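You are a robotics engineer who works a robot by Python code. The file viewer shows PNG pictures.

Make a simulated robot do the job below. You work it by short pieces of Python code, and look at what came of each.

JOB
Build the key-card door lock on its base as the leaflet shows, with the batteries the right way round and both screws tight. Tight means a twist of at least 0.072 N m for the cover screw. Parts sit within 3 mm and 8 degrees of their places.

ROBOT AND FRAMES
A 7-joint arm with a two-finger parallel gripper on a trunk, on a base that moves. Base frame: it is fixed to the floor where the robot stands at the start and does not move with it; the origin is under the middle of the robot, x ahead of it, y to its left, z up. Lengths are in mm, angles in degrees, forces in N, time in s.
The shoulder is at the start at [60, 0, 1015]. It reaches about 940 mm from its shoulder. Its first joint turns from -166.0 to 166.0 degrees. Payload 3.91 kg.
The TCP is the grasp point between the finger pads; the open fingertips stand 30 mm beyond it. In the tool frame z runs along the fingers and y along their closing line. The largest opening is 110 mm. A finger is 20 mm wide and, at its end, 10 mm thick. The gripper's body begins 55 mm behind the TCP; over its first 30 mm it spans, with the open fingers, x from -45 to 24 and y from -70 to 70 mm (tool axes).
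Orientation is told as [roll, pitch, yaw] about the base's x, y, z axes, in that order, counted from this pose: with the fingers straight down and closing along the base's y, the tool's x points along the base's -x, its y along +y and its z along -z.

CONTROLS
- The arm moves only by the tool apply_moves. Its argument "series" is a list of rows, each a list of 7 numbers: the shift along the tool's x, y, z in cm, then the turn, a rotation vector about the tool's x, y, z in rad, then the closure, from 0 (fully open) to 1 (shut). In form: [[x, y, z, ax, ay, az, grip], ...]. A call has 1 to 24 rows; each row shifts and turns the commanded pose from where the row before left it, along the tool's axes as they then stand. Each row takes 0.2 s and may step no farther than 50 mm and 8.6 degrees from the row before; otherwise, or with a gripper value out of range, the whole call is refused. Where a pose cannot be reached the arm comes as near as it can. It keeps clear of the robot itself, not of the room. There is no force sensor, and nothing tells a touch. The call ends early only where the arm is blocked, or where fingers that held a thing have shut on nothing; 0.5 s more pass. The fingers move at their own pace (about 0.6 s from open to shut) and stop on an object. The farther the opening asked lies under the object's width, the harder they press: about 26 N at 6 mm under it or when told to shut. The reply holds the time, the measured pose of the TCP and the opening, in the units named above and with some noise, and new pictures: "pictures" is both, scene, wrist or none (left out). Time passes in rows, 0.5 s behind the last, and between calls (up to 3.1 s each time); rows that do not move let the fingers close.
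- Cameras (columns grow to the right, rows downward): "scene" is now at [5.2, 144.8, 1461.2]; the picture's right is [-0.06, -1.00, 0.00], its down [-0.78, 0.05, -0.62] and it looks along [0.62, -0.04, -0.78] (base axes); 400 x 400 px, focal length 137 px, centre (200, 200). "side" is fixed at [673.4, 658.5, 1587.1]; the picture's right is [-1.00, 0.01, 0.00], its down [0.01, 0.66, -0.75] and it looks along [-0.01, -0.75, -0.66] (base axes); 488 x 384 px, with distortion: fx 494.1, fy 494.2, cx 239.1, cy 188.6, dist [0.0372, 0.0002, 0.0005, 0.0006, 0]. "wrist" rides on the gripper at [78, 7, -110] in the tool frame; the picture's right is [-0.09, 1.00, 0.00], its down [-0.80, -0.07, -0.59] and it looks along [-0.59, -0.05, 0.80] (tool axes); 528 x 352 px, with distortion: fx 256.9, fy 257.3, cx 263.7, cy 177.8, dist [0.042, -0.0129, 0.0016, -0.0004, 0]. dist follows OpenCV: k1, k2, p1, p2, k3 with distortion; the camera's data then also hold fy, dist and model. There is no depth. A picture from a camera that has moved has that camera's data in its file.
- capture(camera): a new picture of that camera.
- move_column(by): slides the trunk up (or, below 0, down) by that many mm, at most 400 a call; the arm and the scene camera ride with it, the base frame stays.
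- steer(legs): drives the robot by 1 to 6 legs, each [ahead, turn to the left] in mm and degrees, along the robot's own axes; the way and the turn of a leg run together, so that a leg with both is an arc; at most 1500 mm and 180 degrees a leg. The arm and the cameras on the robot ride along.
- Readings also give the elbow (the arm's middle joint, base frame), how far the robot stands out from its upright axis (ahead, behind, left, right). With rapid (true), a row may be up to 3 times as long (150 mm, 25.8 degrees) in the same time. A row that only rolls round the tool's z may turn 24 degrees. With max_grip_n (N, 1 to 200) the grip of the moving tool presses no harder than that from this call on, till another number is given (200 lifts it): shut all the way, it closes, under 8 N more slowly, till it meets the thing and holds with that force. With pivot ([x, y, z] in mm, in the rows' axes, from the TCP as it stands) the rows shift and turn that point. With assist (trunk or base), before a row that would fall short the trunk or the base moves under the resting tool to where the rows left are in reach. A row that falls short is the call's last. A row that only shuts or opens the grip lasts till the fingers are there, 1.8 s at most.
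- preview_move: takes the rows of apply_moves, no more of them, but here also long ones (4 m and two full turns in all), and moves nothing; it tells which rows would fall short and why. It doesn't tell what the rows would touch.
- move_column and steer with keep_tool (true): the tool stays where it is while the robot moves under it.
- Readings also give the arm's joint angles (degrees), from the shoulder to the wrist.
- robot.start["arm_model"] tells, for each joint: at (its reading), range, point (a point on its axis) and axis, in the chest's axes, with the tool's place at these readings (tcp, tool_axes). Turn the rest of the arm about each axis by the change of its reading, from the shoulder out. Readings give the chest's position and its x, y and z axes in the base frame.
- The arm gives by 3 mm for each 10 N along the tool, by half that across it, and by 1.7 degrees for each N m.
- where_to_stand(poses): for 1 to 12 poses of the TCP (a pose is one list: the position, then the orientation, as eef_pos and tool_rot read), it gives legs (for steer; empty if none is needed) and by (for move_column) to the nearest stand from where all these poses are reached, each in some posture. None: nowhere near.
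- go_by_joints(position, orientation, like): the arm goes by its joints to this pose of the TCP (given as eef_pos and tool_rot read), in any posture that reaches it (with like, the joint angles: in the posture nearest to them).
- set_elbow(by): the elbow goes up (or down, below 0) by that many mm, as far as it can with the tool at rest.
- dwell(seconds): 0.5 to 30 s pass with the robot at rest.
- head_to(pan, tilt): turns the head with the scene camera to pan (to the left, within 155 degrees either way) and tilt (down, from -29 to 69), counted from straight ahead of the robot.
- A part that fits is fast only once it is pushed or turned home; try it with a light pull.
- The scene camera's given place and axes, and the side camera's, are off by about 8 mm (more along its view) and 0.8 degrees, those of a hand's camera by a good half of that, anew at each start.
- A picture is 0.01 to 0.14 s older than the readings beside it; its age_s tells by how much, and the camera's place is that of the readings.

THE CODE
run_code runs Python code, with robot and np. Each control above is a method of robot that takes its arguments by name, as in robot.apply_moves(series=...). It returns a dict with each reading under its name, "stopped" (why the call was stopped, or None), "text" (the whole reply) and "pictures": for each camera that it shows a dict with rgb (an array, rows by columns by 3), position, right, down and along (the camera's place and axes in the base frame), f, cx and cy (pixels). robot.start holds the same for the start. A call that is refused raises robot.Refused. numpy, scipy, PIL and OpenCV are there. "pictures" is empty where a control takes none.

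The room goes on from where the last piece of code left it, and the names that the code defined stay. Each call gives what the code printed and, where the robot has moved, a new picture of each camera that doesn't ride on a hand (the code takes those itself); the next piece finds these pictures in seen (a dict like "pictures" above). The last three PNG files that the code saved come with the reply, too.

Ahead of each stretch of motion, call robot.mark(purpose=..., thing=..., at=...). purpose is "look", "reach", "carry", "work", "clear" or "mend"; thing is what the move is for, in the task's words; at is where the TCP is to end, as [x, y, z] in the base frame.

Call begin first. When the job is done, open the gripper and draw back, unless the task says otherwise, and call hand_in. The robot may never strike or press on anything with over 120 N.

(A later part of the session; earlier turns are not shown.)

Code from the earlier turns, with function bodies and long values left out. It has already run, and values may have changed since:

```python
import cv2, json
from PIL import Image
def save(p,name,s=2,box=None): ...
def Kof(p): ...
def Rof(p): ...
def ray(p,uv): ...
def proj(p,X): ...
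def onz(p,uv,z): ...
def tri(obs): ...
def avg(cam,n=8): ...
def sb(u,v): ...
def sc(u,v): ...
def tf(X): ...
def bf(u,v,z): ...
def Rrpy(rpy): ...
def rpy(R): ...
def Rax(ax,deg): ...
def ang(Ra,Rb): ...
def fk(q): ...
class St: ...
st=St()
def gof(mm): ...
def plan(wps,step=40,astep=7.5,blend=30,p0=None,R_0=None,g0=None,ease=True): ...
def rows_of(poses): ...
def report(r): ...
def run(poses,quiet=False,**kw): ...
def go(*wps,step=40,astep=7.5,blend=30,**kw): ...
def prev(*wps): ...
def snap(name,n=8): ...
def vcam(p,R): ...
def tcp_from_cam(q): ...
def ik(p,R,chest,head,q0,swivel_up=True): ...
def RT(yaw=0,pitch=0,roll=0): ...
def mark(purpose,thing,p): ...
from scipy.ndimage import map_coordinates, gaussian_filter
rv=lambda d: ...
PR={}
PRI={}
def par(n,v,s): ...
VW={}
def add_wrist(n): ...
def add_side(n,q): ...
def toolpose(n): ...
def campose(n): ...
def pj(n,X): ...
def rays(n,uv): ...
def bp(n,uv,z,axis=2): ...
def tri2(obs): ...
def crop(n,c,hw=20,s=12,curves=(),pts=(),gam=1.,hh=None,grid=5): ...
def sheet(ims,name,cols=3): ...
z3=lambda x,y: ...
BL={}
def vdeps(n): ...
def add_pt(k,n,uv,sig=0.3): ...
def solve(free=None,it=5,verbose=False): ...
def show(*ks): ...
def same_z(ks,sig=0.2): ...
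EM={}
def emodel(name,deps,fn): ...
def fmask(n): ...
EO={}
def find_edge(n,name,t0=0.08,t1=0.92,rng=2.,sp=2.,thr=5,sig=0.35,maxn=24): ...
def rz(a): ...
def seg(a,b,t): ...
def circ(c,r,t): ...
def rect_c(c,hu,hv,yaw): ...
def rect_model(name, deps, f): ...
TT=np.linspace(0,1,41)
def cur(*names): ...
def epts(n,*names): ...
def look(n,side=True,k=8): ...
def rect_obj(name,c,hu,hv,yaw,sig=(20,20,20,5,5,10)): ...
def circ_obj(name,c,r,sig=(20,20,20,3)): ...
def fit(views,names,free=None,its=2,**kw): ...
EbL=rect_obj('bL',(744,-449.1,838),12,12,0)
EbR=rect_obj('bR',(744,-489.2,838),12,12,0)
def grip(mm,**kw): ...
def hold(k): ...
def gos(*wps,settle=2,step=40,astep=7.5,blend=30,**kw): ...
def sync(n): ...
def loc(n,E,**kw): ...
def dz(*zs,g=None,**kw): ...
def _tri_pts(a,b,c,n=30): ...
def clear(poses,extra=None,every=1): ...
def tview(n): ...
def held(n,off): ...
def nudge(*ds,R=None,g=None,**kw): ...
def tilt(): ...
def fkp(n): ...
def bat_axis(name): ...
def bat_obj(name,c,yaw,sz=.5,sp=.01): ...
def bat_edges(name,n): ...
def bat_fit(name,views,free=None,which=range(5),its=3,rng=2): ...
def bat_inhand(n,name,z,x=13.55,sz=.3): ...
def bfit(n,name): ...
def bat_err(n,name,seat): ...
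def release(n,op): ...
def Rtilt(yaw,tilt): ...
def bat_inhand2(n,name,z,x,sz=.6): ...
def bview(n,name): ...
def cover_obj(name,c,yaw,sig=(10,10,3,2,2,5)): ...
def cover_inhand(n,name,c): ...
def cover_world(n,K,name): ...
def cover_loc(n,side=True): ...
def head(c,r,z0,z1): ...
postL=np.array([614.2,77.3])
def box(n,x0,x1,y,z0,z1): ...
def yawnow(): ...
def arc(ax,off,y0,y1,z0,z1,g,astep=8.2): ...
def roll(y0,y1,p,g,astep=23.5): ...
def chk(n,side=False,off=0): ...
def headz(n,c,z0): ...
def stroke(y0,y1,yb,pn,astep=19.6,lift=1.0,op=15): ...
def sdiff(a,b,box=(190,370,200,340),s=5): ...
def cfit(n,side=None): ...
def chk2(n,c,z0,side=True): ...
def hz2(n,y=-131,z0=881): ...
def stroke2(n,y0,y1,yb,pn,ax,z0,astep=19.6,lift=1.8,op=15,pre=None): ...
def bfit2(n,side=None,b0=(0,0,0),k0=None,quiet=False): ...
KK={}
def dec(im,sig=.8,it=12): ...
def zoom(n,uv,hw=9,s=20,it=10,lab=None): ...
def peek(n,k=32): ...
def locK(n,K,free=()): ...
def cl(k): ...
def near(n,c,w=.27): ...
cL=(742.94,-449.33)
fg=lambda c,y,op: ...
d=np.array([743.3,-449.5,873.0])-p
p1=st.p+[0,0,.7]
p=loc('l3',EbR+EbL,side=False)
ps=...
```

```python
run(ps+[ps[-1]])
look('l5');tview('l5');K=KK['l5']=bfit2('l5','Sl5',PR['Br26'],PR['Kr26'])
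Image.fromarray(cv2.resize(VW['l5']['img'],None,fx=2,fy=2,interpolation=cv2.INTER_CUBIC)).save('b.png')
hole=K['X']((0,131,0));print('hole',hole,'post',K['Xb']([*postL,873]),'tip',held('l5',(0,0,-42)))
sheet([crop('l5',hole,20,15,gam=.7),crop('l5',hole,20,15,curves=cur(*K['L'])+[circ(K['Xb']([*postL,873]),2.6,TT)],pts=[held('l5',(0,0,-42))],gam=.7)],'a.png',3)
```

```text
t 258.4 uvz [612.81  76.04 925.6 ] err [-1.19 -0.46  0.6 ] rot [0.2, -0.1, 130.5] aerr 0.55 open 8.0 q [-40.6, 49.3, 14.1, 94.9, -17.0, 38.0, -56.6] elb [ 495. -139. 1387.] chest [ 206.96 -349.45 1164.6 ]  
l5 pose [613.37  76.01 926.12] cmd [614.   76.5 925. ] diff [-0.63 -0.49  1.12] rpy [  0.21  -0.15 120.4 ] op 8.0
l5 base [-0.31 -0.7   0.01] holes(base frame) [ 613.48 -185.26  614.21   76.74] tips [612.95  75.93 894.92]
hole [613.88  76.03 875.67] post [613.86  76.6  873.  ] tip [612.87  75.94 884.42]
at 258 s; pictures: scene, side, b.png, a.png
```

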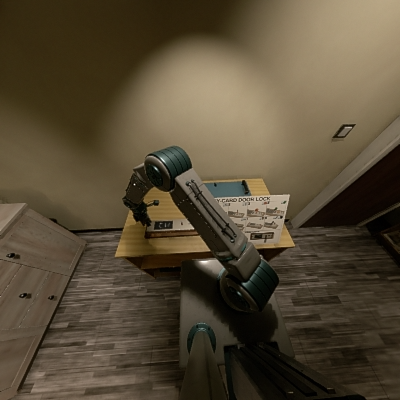

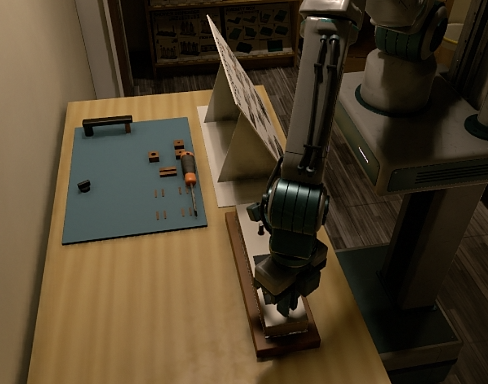

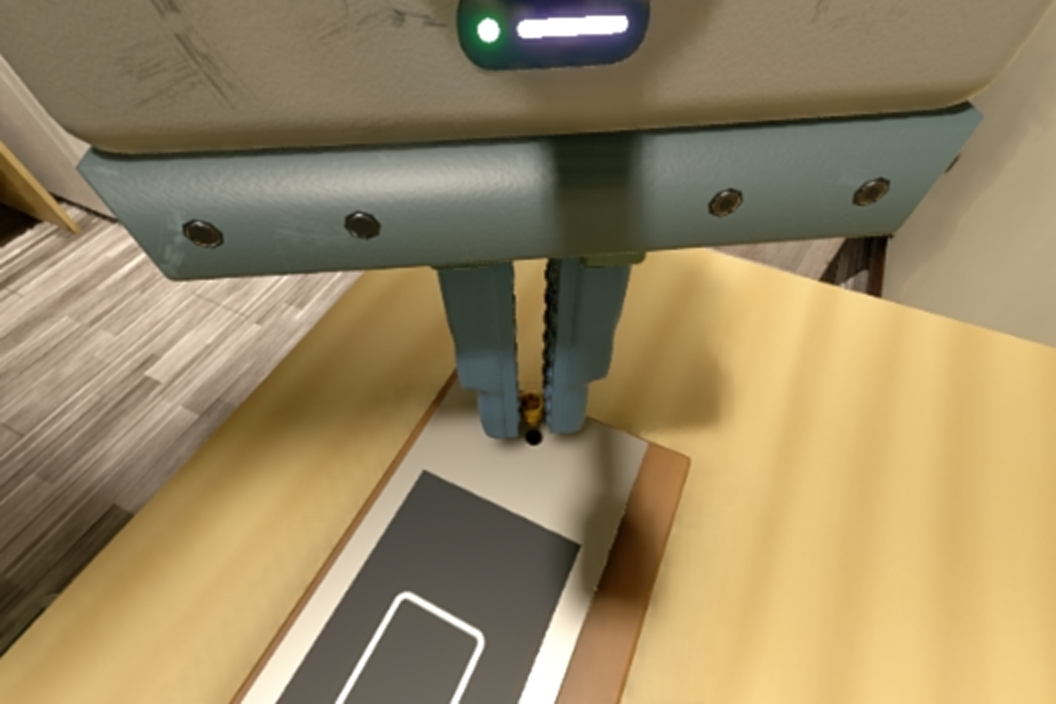

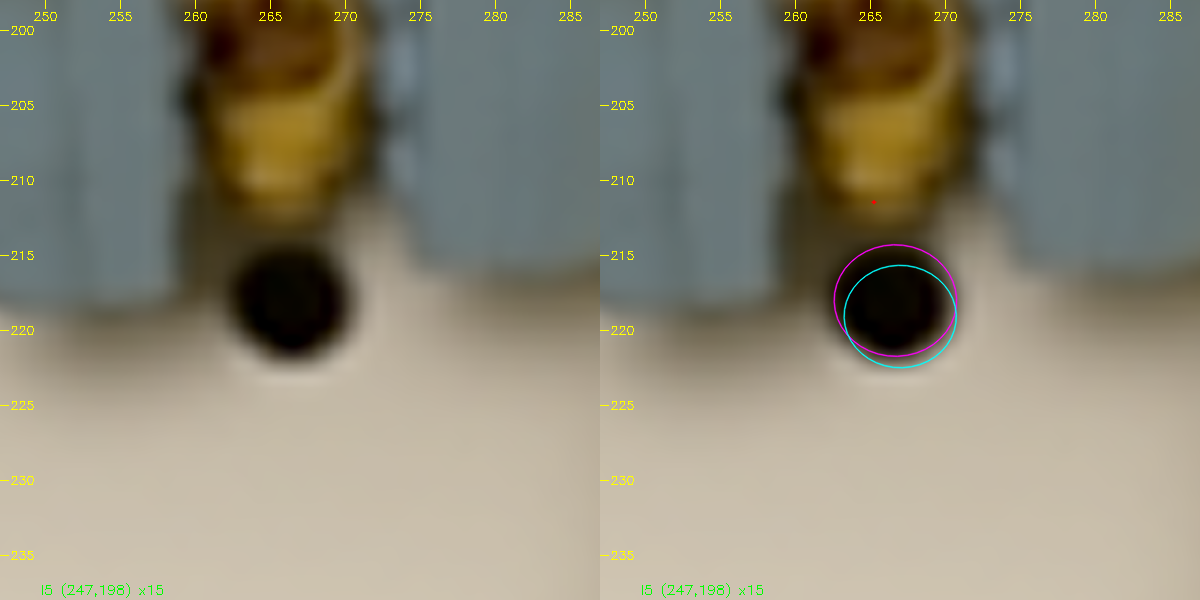

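```python
nudge((.8,.3,-5),(.2,.1,-3.5),(0,0,-2.2),(0,0,0))
look('l6',side=False);tview('l6');tilt();print(locK('l6',K))
sheet([crop('l6',hole,20,15,gam=.7),crop('l6',hole,20,15,curves=cur(*K['L']),pts=[held('l6',(0,0,-42))],gam=.7)],'a.png',3)
```

```text
t 259.4 uvz [612.92  77.24 917.6 ] err [-2.08  0.34  3.3 ] rot [0.2, -0.1, 130.4] aerr 0.46 open 8.0 q [-40.7, 50.4, 13.8, 94.6, -17.3, 37.2, -56.5] elb [ 501. -134. 1381.] chest [ 206.96 -349.45 1164.6 ]  
l6 pose [613.03  76.28 917.32] cmd [615.   76.9 914.3] diff [-1.97 -0.62  3.02] rpy [  0.18  -0.18 120.38] op 8.0
  tilt [1. 3.]
[614.   75.9 884.8]
at 259 s; pictures: scene, side, a.png
```

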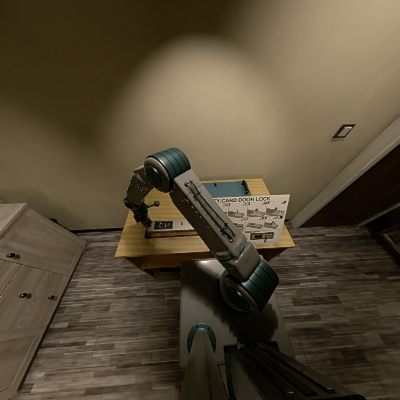

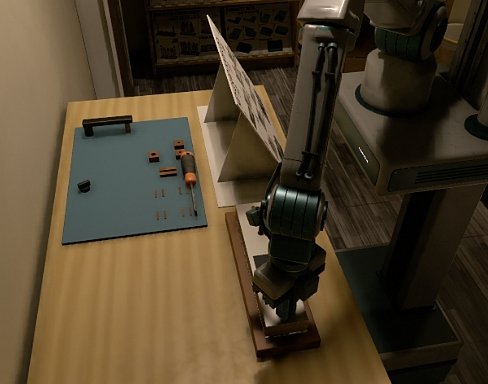

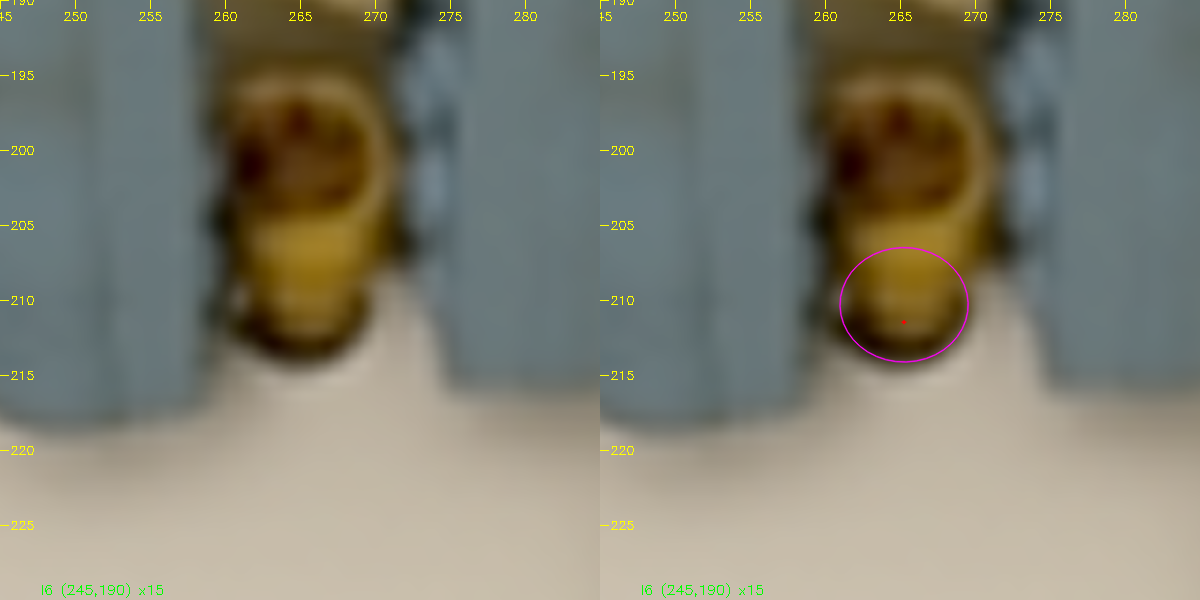

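```python
nudge((-.2,0,-2),(-.1,0,-1.5),(0,0,-1),(0,0,0))
look('l7',side=False,k=16);tview('l7');tilt();print(locK('l7',K))
sheet([crop('l7',hole,20,15,gam=.7),crop('l7',hole,20,15,curves=cur(*K['L']),pts=[held('l7',(0,0,-42))],gam=.7)],'a.png',3)
```

```text
t 260.3 uvz [612.91  77.14 913.1 ] err [-1.79  0.24  3.3 ] rot [0.1, -0.1, 130.4] aerr 0.42 open 8.1 q [-40.9, 50.9, 13.7, 94.5, -17.4, 36.7, -56.3] elb [ 501. -133. 1376.] chest [ 207.04 -349.56 1164.6 ]  
l7 pose [612.89  77.11 912.41] cmd [614.7  76.9 909.8] diff [-1.81  0.21  2.61] rpy [  0.15  -0.21 120.36] op 8.1
  tilt [1. 2.]
[613.49  76.39 880.75]
at 260 s; pictures: scene, side, a.png
```

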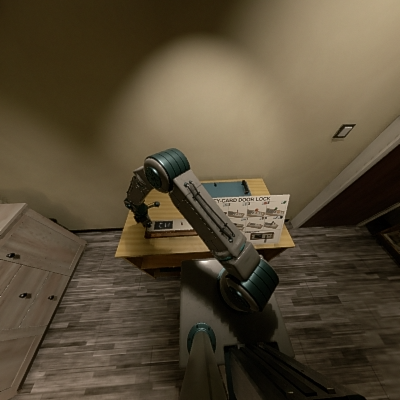

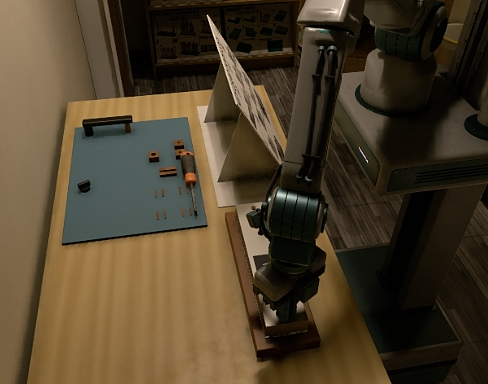

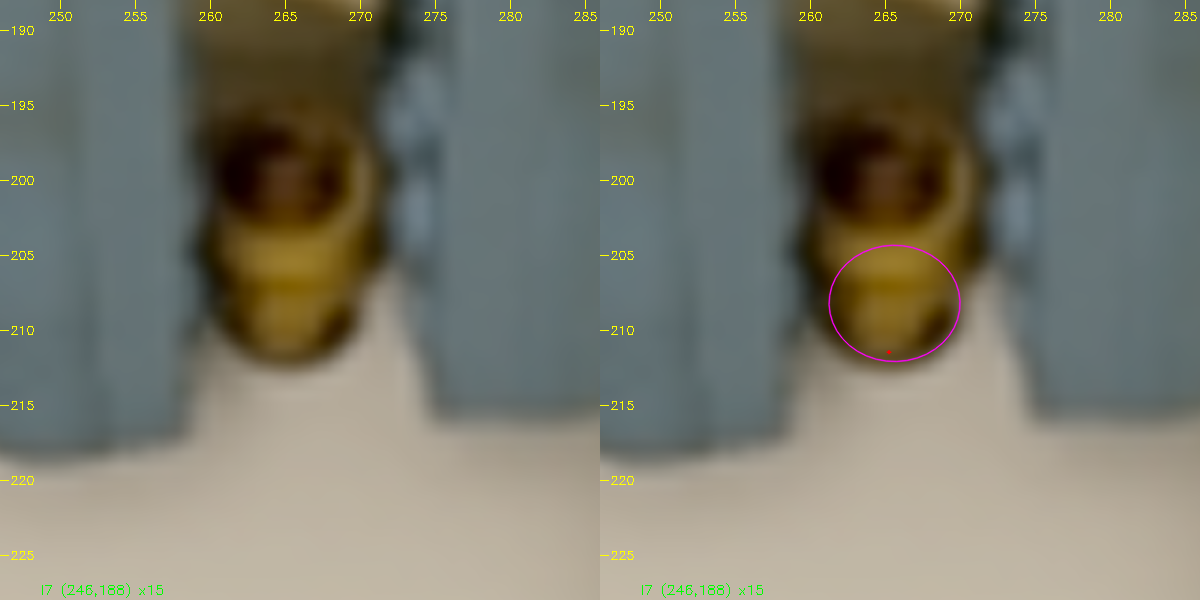

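```python
pa=bf(614.1,76.7,909.7)
mark('work','left cover screw',pa)
run([(pa,RT(113),1.)]+roll(113,-130,pa,1.,13));peek('l8',16);print(locK('l8',K))
z=toolpose('l8')[0][2]
dz(z+.3,z+2.2,z+2.2);peek('l9',16);print(locK('l9',K))
sheet([zoom(n,(265,200)) for n in ('l6','l7','l8','l9')],'a.png',4)
Image.fromarray(cv2.resize(VW['l9']['img'],None,fx=2,fy=2,interpolation=cv2.INTER_CUBIC)).save('b.png')
```

```text
t 264.8 uvz [611.59  77.17 912.2 ] err [-2.51  0.47  2.5 ] rot [0.1, 0.2, -119.8] aerr 0.30 open 8.0 q [-79.4, 59.2, -42.4, 94.7, 51.8, 47.5, 143.9] elb [ 356.  -21. 1336.] chest [ 206.81 -349.73 1164.2 ]  
l8 op 8.0 z 911.47 yaw err 0.12   tilt [-0.  5.]
[613.71  76.78 878.56]
t 265.5 uvz [611.59  77.17 912.2 ] err [-2.51  0.47 -0.06] rot [0.0, 0.2, -119.9] aerr 0.22 open 8.0 q [-79.4, 59.0, -42.4, 94.9, 51.8, 47.4, 143.9] elb [ 351.  -19. 1337.] chest [ 206.72 -349.1  1165.5 ]  
l9 op 8.0 z 911.51 yaw err 0.08   tilt [6. 9.]
[611.82  76.81 878.5 ]
at 266 s; pictures: scene, side, a.png, b.png
```

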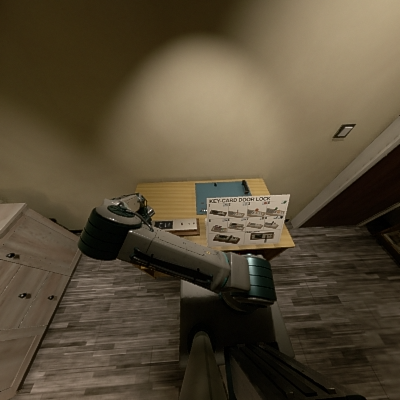

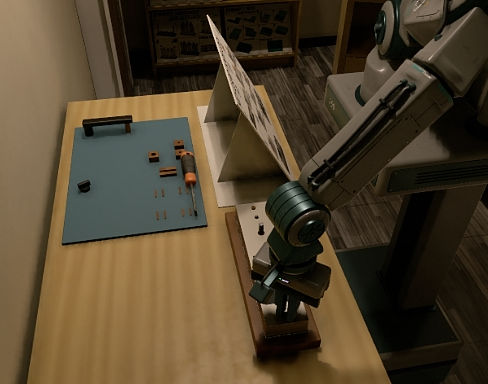

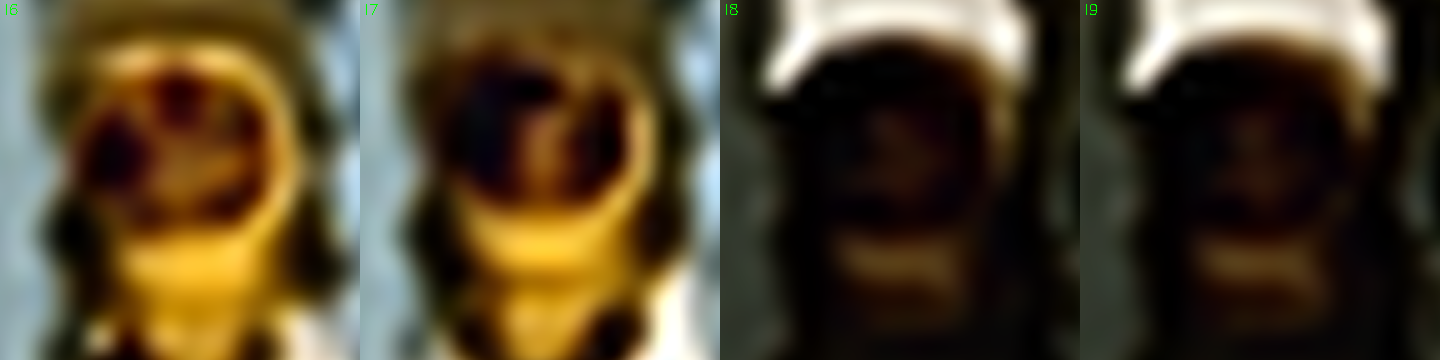

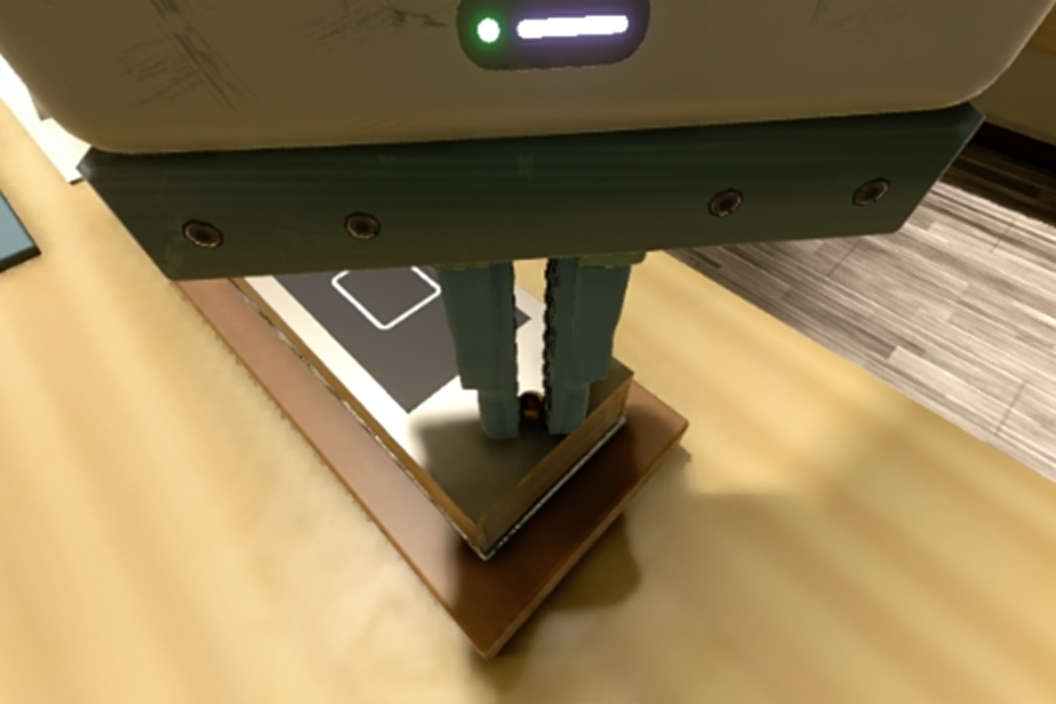

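```python
def gradmag(n):
    if 'gm' not in VW[n]:
        im=VW[n]['img'].astype(float);VW[n]['gm']=np.sqrt(np.sqrt(sum(gaussian_filter(im[...,c],.8,order=o)**2 for c in range(3) for o in((0,1),(1,0)))))
    return VW[n]['gm']
def locW(n,K,r=4,pr=3.):
    E=K['Eb']+K['top']+K['pan'];X=np.concatenate([EM[k][1](np.linspace(0,1,60)) for k in E]);g=gradmag(n);m=fmask(n)
    PRI['dp_'+n]=(np.zeros(3),np.array([pr,pr,.8]));PRI['dr_'+n]=(np.zeros(3),np.array([.1,.1,.6]));PR['dp_'+n][:]=0;PR['dr_'+n][:]=0
    o,R=campose(n);uv=pj(n,X);ok=((X-o)@R[:,2]>20)&(uv[:,0]>10)&(uv[:,0]<517)&(uv[:,1]>10)&(uv[:,1]<341);X=X[ok];uv=uv[ok].astype(int);X=X[m[uv[:,1],uv[:,0]]>0]
    best=(-1,)
    for a in np.arange(-r,r+.1,.5):
        for b in np.arange(-r,r+.1,.5):
            for c in(-1,0,1):
                uv=pj(n,X-[a,b,c]);s=map_coordinates(g,[uv[:,1],uv[:,0]],order=1).sum()
                if s>best[0]: best=(s,a,b,c)
    PR['dp_'+n][:]=best[1:];t=locK(n,K);print(' ',n,'tips (lock frame)',t,'reading-vision',-PR['dp_'+n],'dyaw',PR['dr_'+n][2].round(2));return t
for n in('l5','l6','l7','l8','l9'): locW(n,K)
add_side('Sl9',avg('side',8))
sheet([sdiff('Sl4','Sl9')],'b.png',2)
sheet([crop('l9',(240,230),130,5,hh=105,pts=[q for k in EO if k[0]=='l9' and k in BL for q in EO[k]],gam=.8)],'a.png',1)
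```

```text
l5 tips (lock frame) [612.95  75.94 894.9 ] reading-vision [ 0.2   0.08 -0.27] dyaw 0.04
  l6 tips (lock frame) [614.    75.92 884.71] reading-vision [-1.19  0.32  1.12] dyaw 0.05
  l7 tips (lock frame) [613.5   76.39 880.73] reading-vision [-0.8   0.73  0.18] dyaw 0.04
  l8 tips (lock frame) [613.79  76.86 878.49] reading-vision [-1.65  0.05  1.48] dyaw -0.19
  l9 tips (lock frame) [613.73  76.87 878.54] reading-vision [-1.99 -0.43  1.47] dyaw -0.26
at 266 s; pictures: b.png, a.png
```

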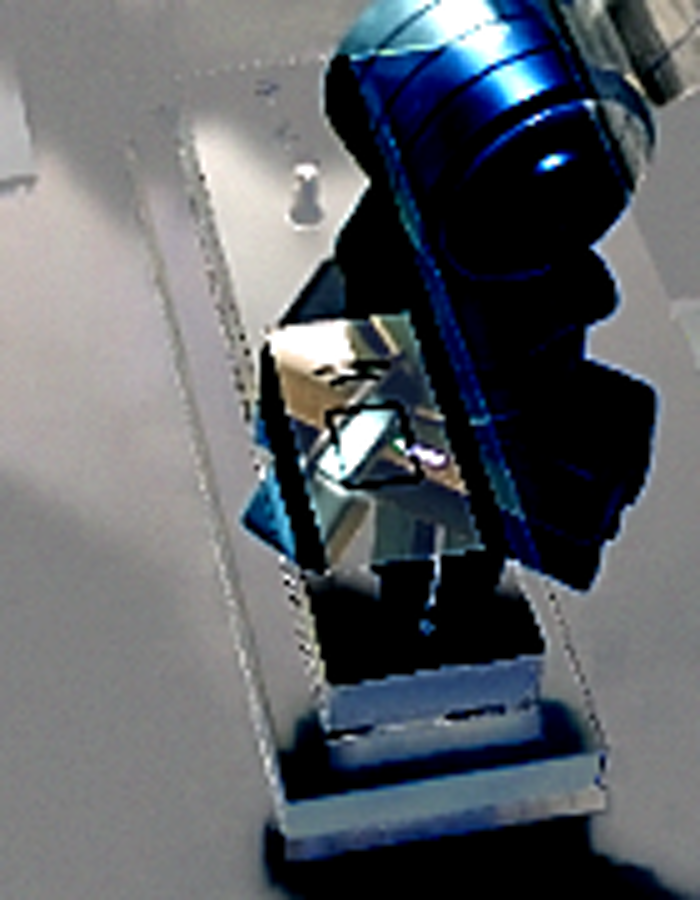

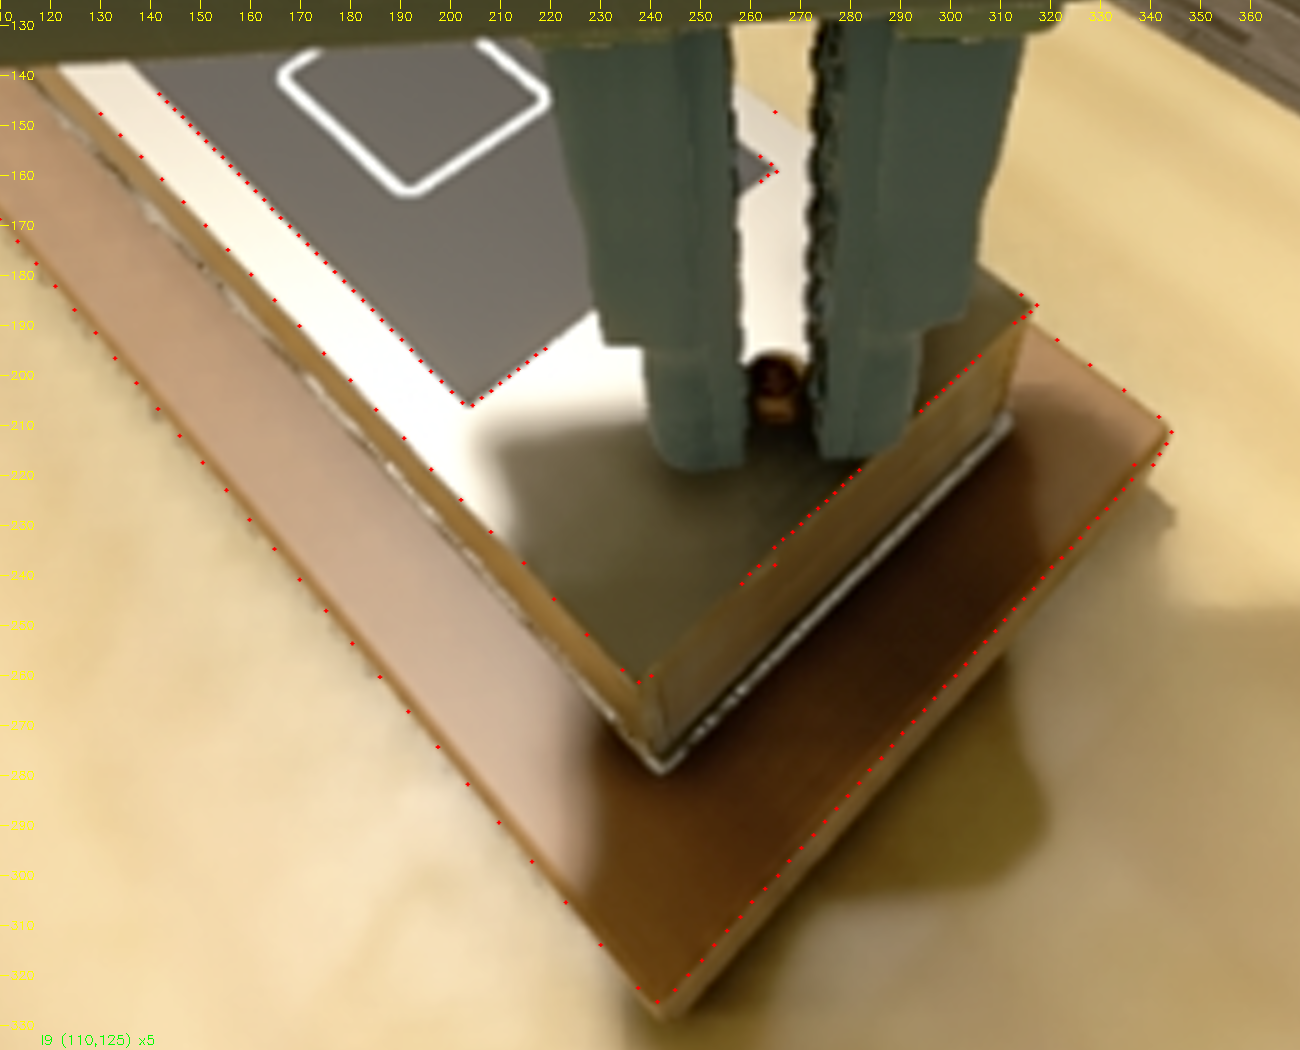

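```python
c=tf(st.p);pa=bf(612.9,76.6,909.5);p1=bf(613.2,76.7,910.8)
run([(p1,st.R,1.),(p1,st.R,gof(18)),(pa+[0,0,1],RT(-122),gof(18))]+roll(-122,217,pa+[0,0,1],gof(18))+[(pa,RT(225),gof(18))])
peek('l10',16);tp=locW('l10',K);axL=np.array([613.8,76.6]);headz('l10',axL,884)
sheet([crop('l10',(*axL,882),20,15,gam=.7),crop('l10',(*axL,882),20,15,gam=.7,curves=cur('hl10',*K['L']),pts=[held('l10',(0,0,-27.6))])],'a.png',3)
```

```text
t 269.9 uvz [611.19  77.75 910.2 ] err [-1.71  1.15  0.7 ] rot [-0.1, 0.1, -124.4] aerr 0.62 open 17.8 q [-26.1, 56.7, 36.0, 94.7, -45.0, 43.9, -141.8] elb [ 554. -183. 1348.] chest [ 206.71 -349.71 1166.4 ]  
l10 op 17.8 z 910.58 yaw err 0.57   tilt [3. 4.]
  l10 tips (lock frame) [612.5   76.98 877.88] reading-vision [-0.64  0.54  1.2 ] dyaw -0.18
l10 recess [613.8   76.81 882.38   2.86]
at 270 s; pictures: scene, side, a.png
```

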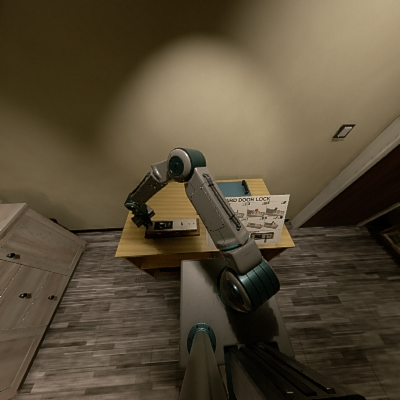

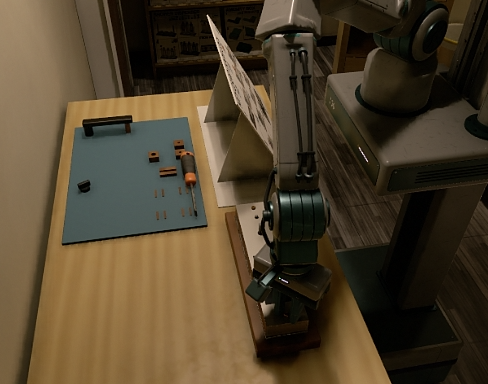

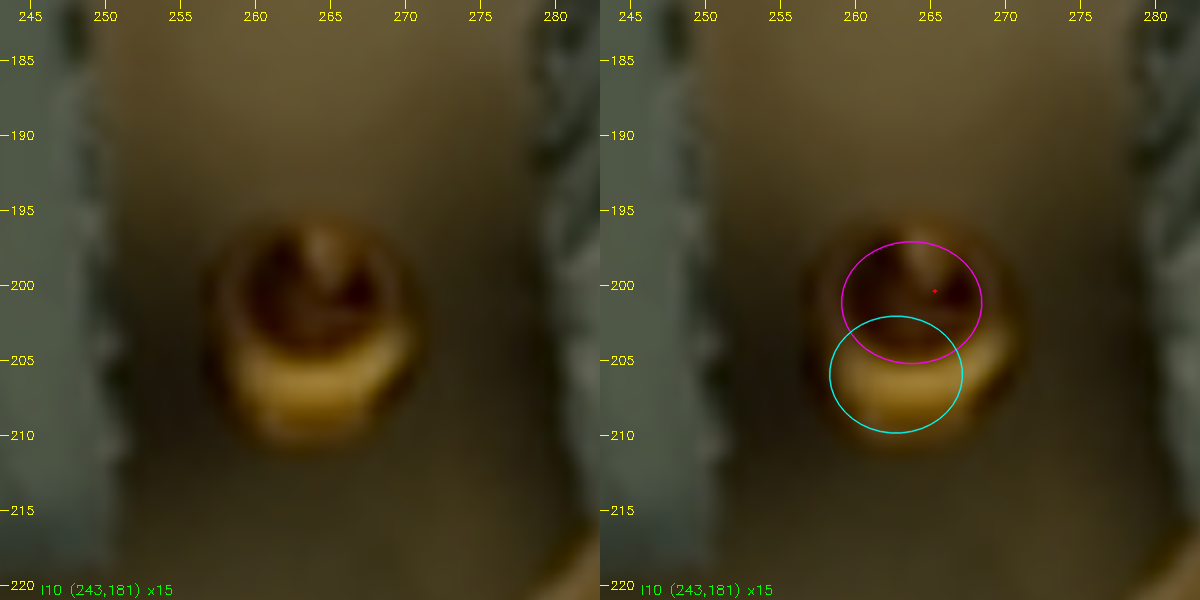

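```python
def dyaw(a,b):
    """turn of the hand between two nearly equal views, from image alignment"""
    m=(fmask(a)&fmask(b)).astype(np.uint8);m[:140]=0;m[:235,200:330]=0
    ga,gb=[cv2.cvtColor(VW[n]['img'],cv2.COLOR_RGB2GRAY) for n in(a,b)]
    ya=rpy(toolpose(a)[1])[2];yb=rpy(toolpose(b)[1])[2];return (yb-ya+180)%360-180
def strokeL(n,pre,pn,y0=225,y1=-130,yb=225,back=True,lift=1.5):
    run([(pre,st.R,st.g),(pre,st.R,1.)]+roll(y0,y1,pre,1.,18.7),quiet=True);peek(n+'a',16);locW(n+'a',K);qa=st.last['joint angles']
    run([(pre,st.R,gof(18))],quiet=True);peek(n+'b',16);locW(n+'b',K);print('   spring-back vis',dyaw(n+'a',n+'b').round(2),'dq',(np.array(st.last['joint angles'])-qa).round(1));headz(n+'b',axL,held(n+'b',(0,0,-27.6))[2])
    if back:
        up=pn+[0,0,lift];run([(up,RT(y1+8),st.g)]+roll(y1+8,yb-8,up,st.g)+[(pn,RT(yb),st.g)],quiet=True);peek(n,16);t=locW(n,K);headz(n,axL,PR['h'+n+'b'][2]);return t
t=strokeL('l11',bf(613.8,76.4,909.2),bf(613.8,76.4,908.6))
c=tf(st.p);d=np.clip((axL-t[:2])*.7,-1,1)
t=strokeL('l12',bf(*(c[:2]+d),908.4),bf(*(c[:2]+d),908.0))
sheet([crop(n,(*axL,881),14,12,gam=.7,curves=cur('h'+n)) for n in('l10','l11b','l11','l12b','l12')],'a.png',3)
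```

```text
l11a op 7.8 z 909.48 yaw err 0.29   tilt [2. 3.]
  l11a tips (lock frame) [613.24  76.28 877.15] reading-vision [-1.8   0.57  0.83] dyaw -0.22
l11b op 18.0 z 910.57 yaw err 0.26   tilt [1. 3.]
  l11b tips (lock frame) [613.34  76.41 878.15] reading-vision [-1.85 -0.17  0.92] dyaw -0.19
   spring-back vis 0.0 dq [-0.1 -0.1 -0.1  0.  -0.1  0.1  0. ]
l11b recess [613.8   77.12 882.41   3.03]
l11 op 18.0 z 910.43 yaw err 0.36   tilt [-0.  5.]
  l11 tips (lock frame) [612.35  77.06 877.23] reading-vision [-0.76  0.39  1.7 ] dyaw -0.23
l11 recess [613.8   76.8  881.7    2.91]
l12a op 7.7 z 910.04 yaw err 0.43   tilt [-0.  4.]
  l12a tips (lock frame) [613.25  76.3  877.28] reading-vision [-1.32  0.24  1.26] dyaw -0.38
l12b op 17.9 z 909.89 yaw err 0.28   tilt [-0.  3.]
  l12b tips (lock frame) [614.72  75.17 877.24] reading-vision [-0.53 -0.73  1.15] dyaw -0.31
   spring-back vis -0.08 dq [ 0.3  0.   0.   0.   0.   0.  -0.1]
l12b recess [613.8   77.55 882.38   3.29]
l12 op 17.9 z 910.0 yaw err 0.6   tilt [1. 3.]
  l12 tips (lock frame) [613.47  75.54 877.67] reading-vision [-1.11  0.12  0.83] dyaw -0.17
l12 recess [613.8   76.69 880.78   2.78]
at 290 s; pictures: scene, side, a.png
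```

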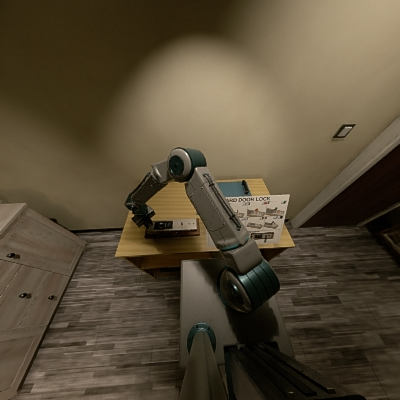

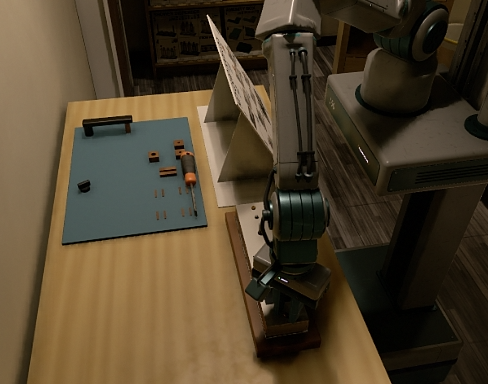

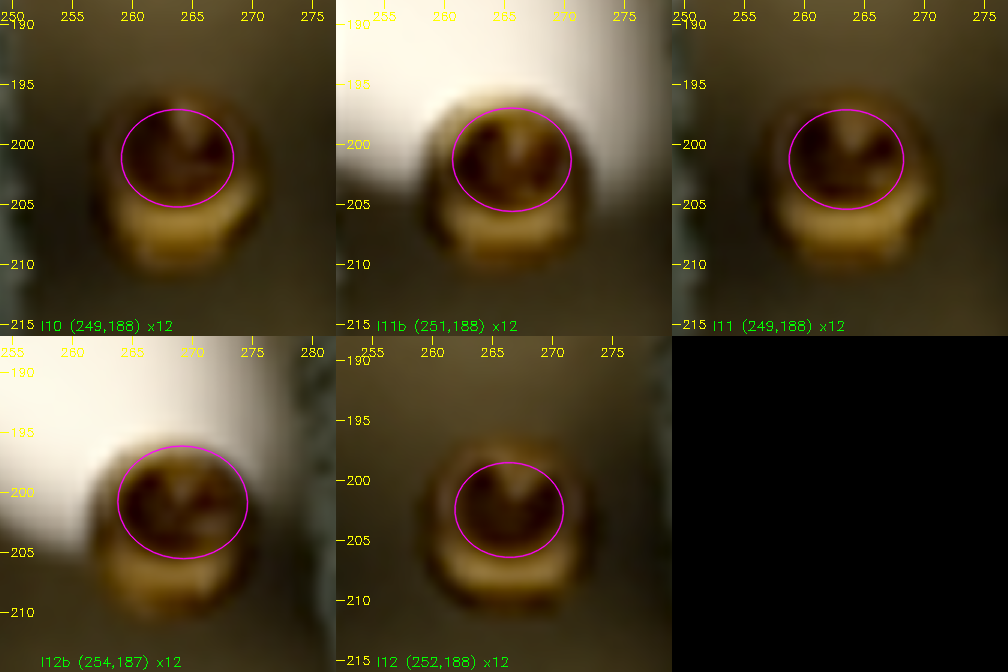

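```python
c=tf(st.p);d=np.clip((axL-t[:2])*.5,-.7,.7);print(c,d)
t=strokeL('l13',bf(614.2,76.5,907.2),bf(614.2,76.5,907.0))
t=strokeL('l14',bf(614.2,76.5,906.7),bf(614.2,76.5,906.7))
sheet([crop(n,(*axL,879),14,12,gam=.7,curves=cur('h'+n)) for n in('l12','l13b','l13','l14b','l14')],'a.png',3)
```

```text
[614.8   76.08 908.  ] [0.16 0.53]
l13a op 7.4 z 909.82 yaw err -0.02   tilt [-3. -0.]
  l13a tips (lock frame) [612.77  75.72 877.08] reading-vision [-0.73  0.11  1.24] dyaw -0.14
l13b op 18.5 z 909.21 yaw err 0.35   tilt [-1.  1.]
  l13b tips (lock frame) [614.17  76.78 877.2 ] reading-vision [-1.4   0.57  0.51] dyaw -0.2
   spring-back vis 0.32 dq [ 0.1  0.1  0.  -0.4 -0.2  0.1 -0.1]
l13b recess [613.8   76.68 881.31   2.49]
l13 op 18.5 z 908.84 yaw err 0.82   tilt [-0.  5.]
  l13 tips (lock frame) [613.25  77.28 875.92] reading-vision [-0.74  1.08  1.42] dyaw -0.45
l13 recess [613.8   76.75 880.24   2.86]
l14a op 8.0 z 907.69 yaw err 0.33   tilt [1. 4.]
  l14a tips (lock frame) [613.75  76.63 875.13] reading-vision [-1.19  0.13  1.06] dyaw -0.2
l14b op 17.9 z 907.61 yaw err 0.8   tilt [1. 3.]
  l14b tips (lock frame) [613.86  75.55 875.17] reading-vision [-0.76  1.07  0.94] dyaw -0.29
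   spring-back vis 0.39 dq [-0.1  0.2 -0.2 -0.3 -0.6  0.4  0.1]
l14b recess [613.8   76.57 877.9    2.59]
l14 op 17.9 z 907.5 yaw err 0.73   tilt [0. 0.]
  l14 tips (lock frame) [613.74  75.75 875.22] reading-vision [-0.82  0.84  0.78] dyaw -0.23
l14 recess [613.8   76.46 878.94   2.86]
at 308 s; pictures: scene, side, a.png
```

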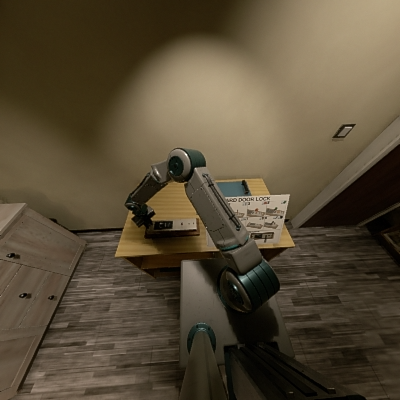

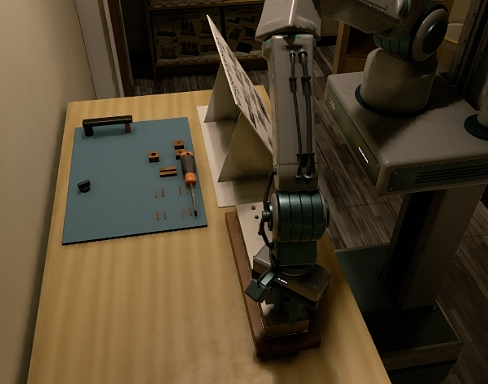

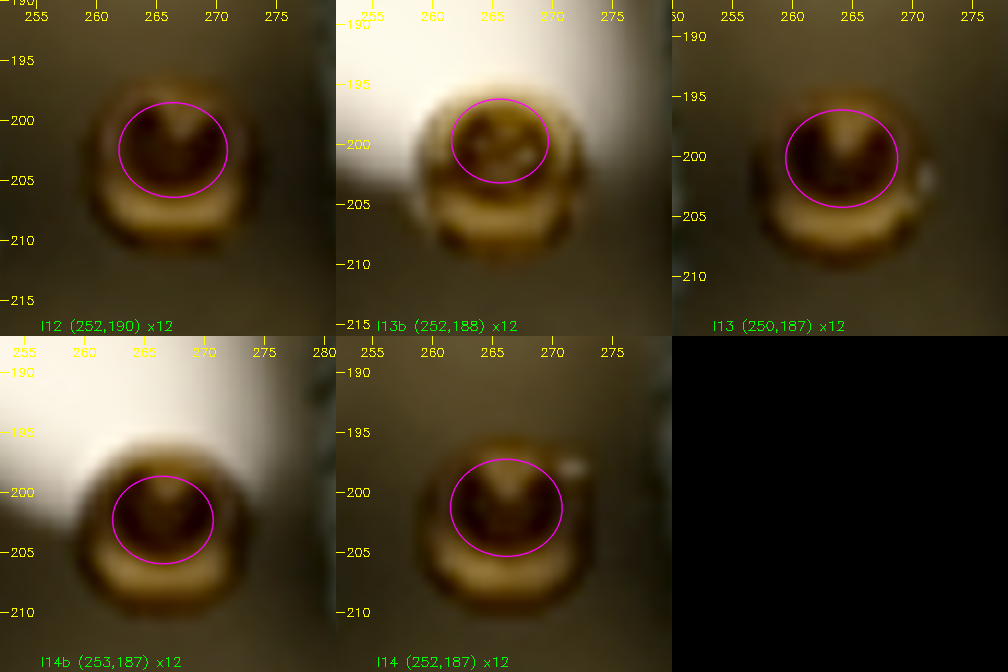

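```python
pc=bf(613.9,76.9,907.0)
run([(pc,st.R,st.g),(pc,st.R,1.)]+roll(225,10,pc,1.,15.5),quiet=True);peek('l15');locW('l15',K)
run(roll(10,-35,pc,1.,15),quiet=True);peek('l16');locW('l16',K)
sheet([zoom(n,(265,200.5)) for n in ('l14','l15','l16')],'a.png',4)
```

```text
l15 op 8.1 z 908.13 yaw err 0.53   tilt [0. 2.]
  l15 tips (lock frame) [613.    76.87 876.9 ] reading-vision [-0.54 -0.   -0.26] dyaw -0.14
l16 op 8.1 z 908.56 yaw err 0.42   tilt [0. 1.]
  l16 tips (lock frame) [613.47  77.12 875.61] reading-vision [-0.67  0.32  1.45] dyaw -0.17
at 313 s; pictures: scene, side, a.png
```

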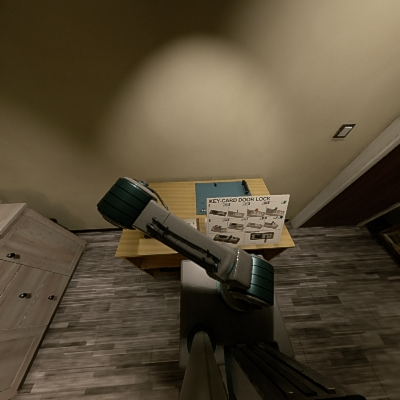

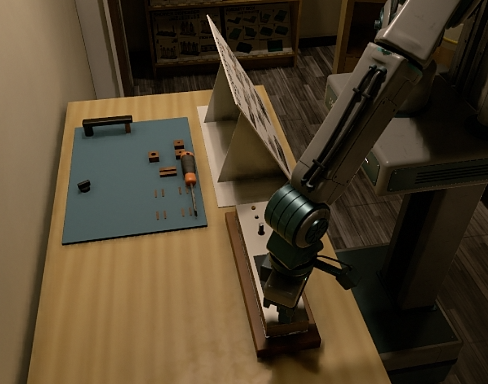

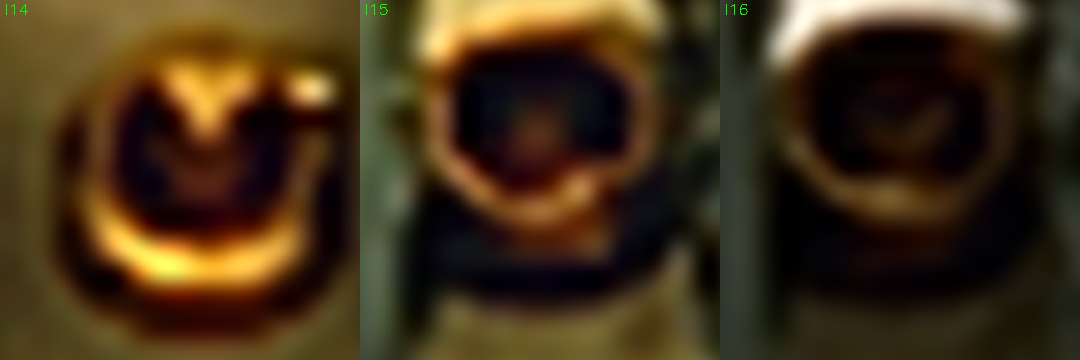

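```python
def zoom2(n,uv,hw=7,s=24,it=6):
    x,y=int(round(uv[0])),int(round(uv[1]));e=dec(VW[n]['img'][y-20:y+21,x-20:x+21],it=it);e=e[...,:2].mean(2)**(1/2.2)
    lo,hi=e[18:23,18:23].min(),e[19:22,19:22].max();e=np.clip((e-lo)/(hi-lo)*.75+.08,0,1);e=np.dstack([(255*e).astype(np.uint8)]*3)
    o=cv2.warpAffine(e,np.array([[s,0,-(uv[0]-x+20-hw)*s],[0,s,-(uv[1]-y+20-hw)*s]],float),(2*hw*s,2*hw*s),flags=cv2.INTER_LANCZOS4);cv2.putText(o,n,(4,14),0,.5,(0,255,0),1);return o
sheet([zoom2('l14',(266.2,201.3))]+[zoom2(n,(265,199.6)) for n in ('l15','l16','l14a')]+[zoom2(n,(265,200.5)) for n in ('r12','r23','r24')]+[zoom2('r7',(265,199.3))],'a.png',4)
```

```text
at 313 s; pictures: a.png
```

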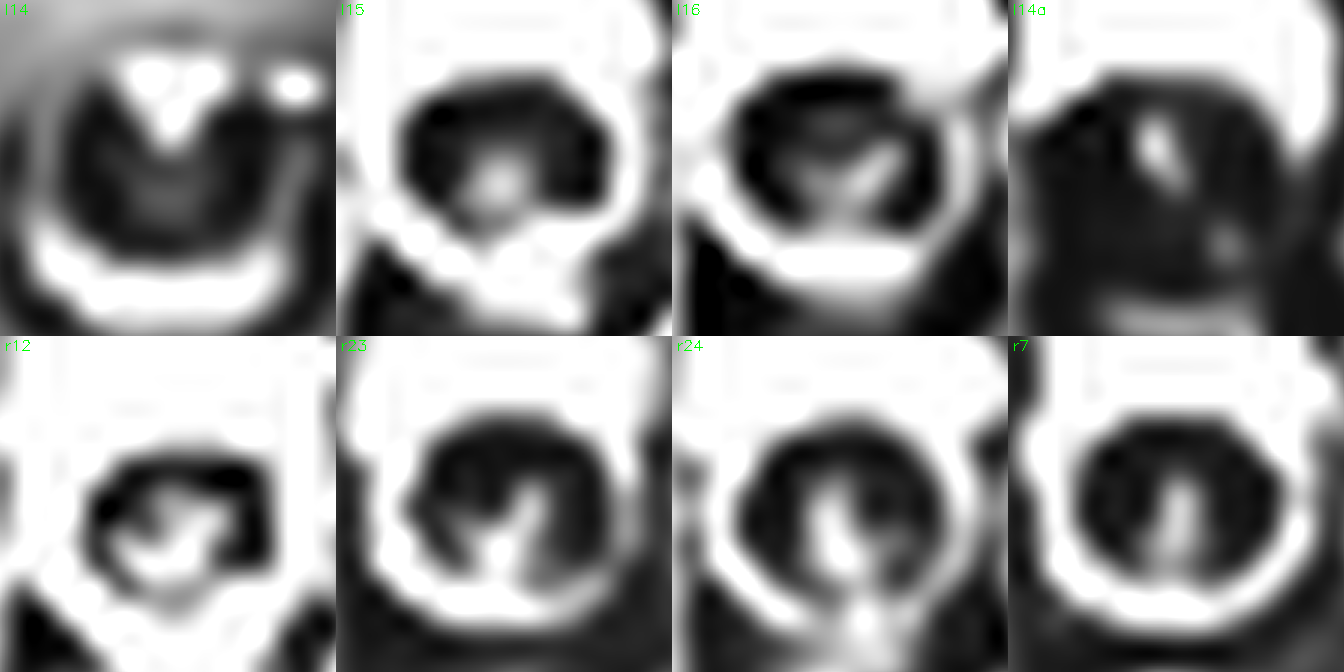

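```python
run(roll(-35,-80,pc,1.,15),quiet=True);peek('l17');locW('l17',K)
sheet([zoom2(n,(265,199.8)) for n in ('l15','l16','l17')]+[zoom(n,(265,200.5),8,21) for n in ('l15','l16','l17')],'a.png',3)
```

```text
l17 op 8.1 z 908.56 yaw err 0.3   tilt [3. 5.]
  l17 tips (lock frame) [613.88  78.94 877.28] reading-vision [-1.16 -0.16 -0.21] dyaw -0.4
at 314 s; pictures: scene, side, a.png
```

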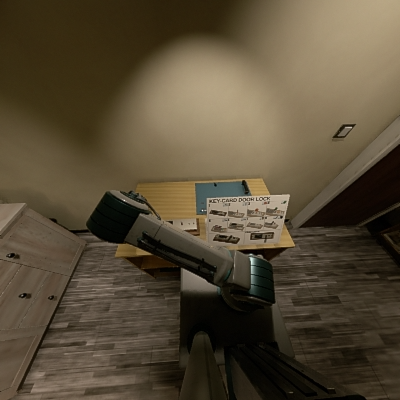

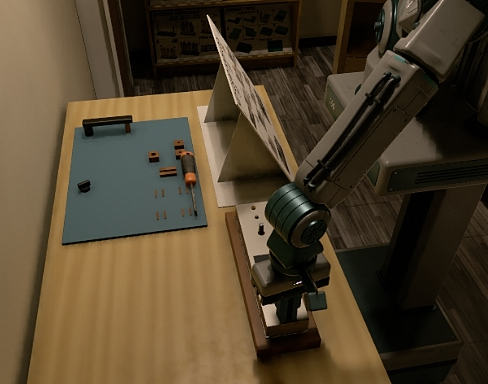

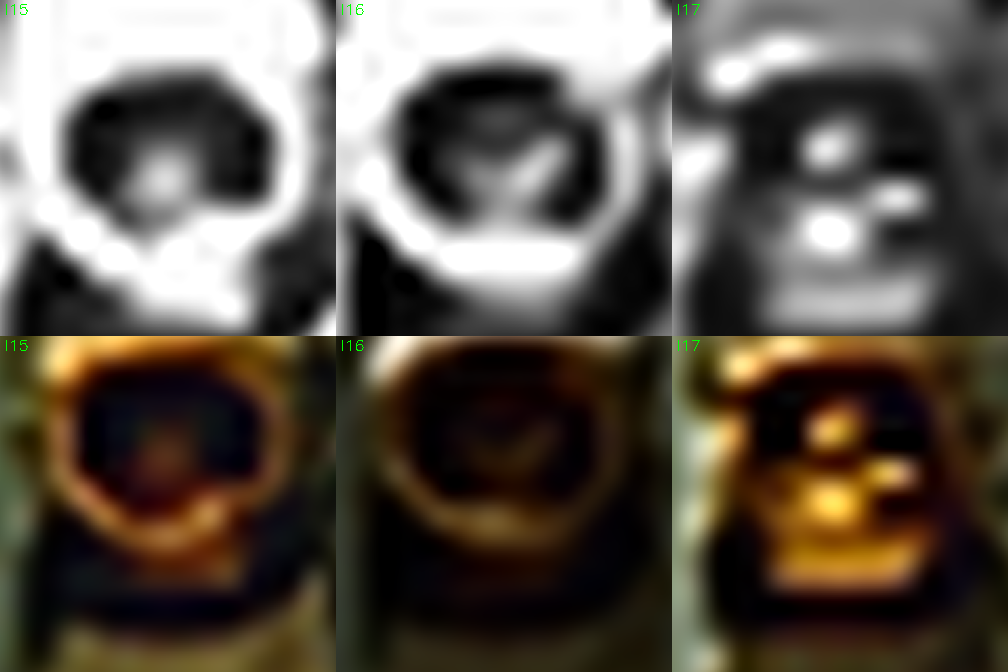

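```python
run(roll(-80,-130,pc,1.,17),quiet=True);peek('l18a');locW('l18a',K)
run([(pc,st.R,gof(18))],quiet=True);peek('l18b');locW('l18b',K);headz('l18b',axL,878.5)
ctr=lambda n:pj(n,PR['h'+n][:3])[0]
sheet([zoom2(n,(265,200)) for n in ('l14a','l18a')]+[zoom2(n,ctr(n)) for n in ('l14b','l18b')]+[zoom(n,(265,200.5),8,21) for n in ('l14a','l18a')]+[zoom(n,ctr(n),8,21) for n in ('l14b','l18b')],'a.png',4)
```

```text
l18a op 7.4 z 908.05 yaw err 0.53   tilt [0. 2.]
  l18a tips (lock frame) [614.32  77.25 876.66] reading-vision [-1.27 -1.27 -0.1 ] dyaw -0.03
l18b op 18.4 z 907.59 yaw err 0.53   tilt [1. 3.]
  l18b tips (lock frame) [613.79  76.67 875.95] reading-vision [-1.1  -1.03  0.13] dyaw 0.1
l18b recess [613.8   76.64 878.36   2.81]
at 315 s; pictures: scene, side, a.png
```

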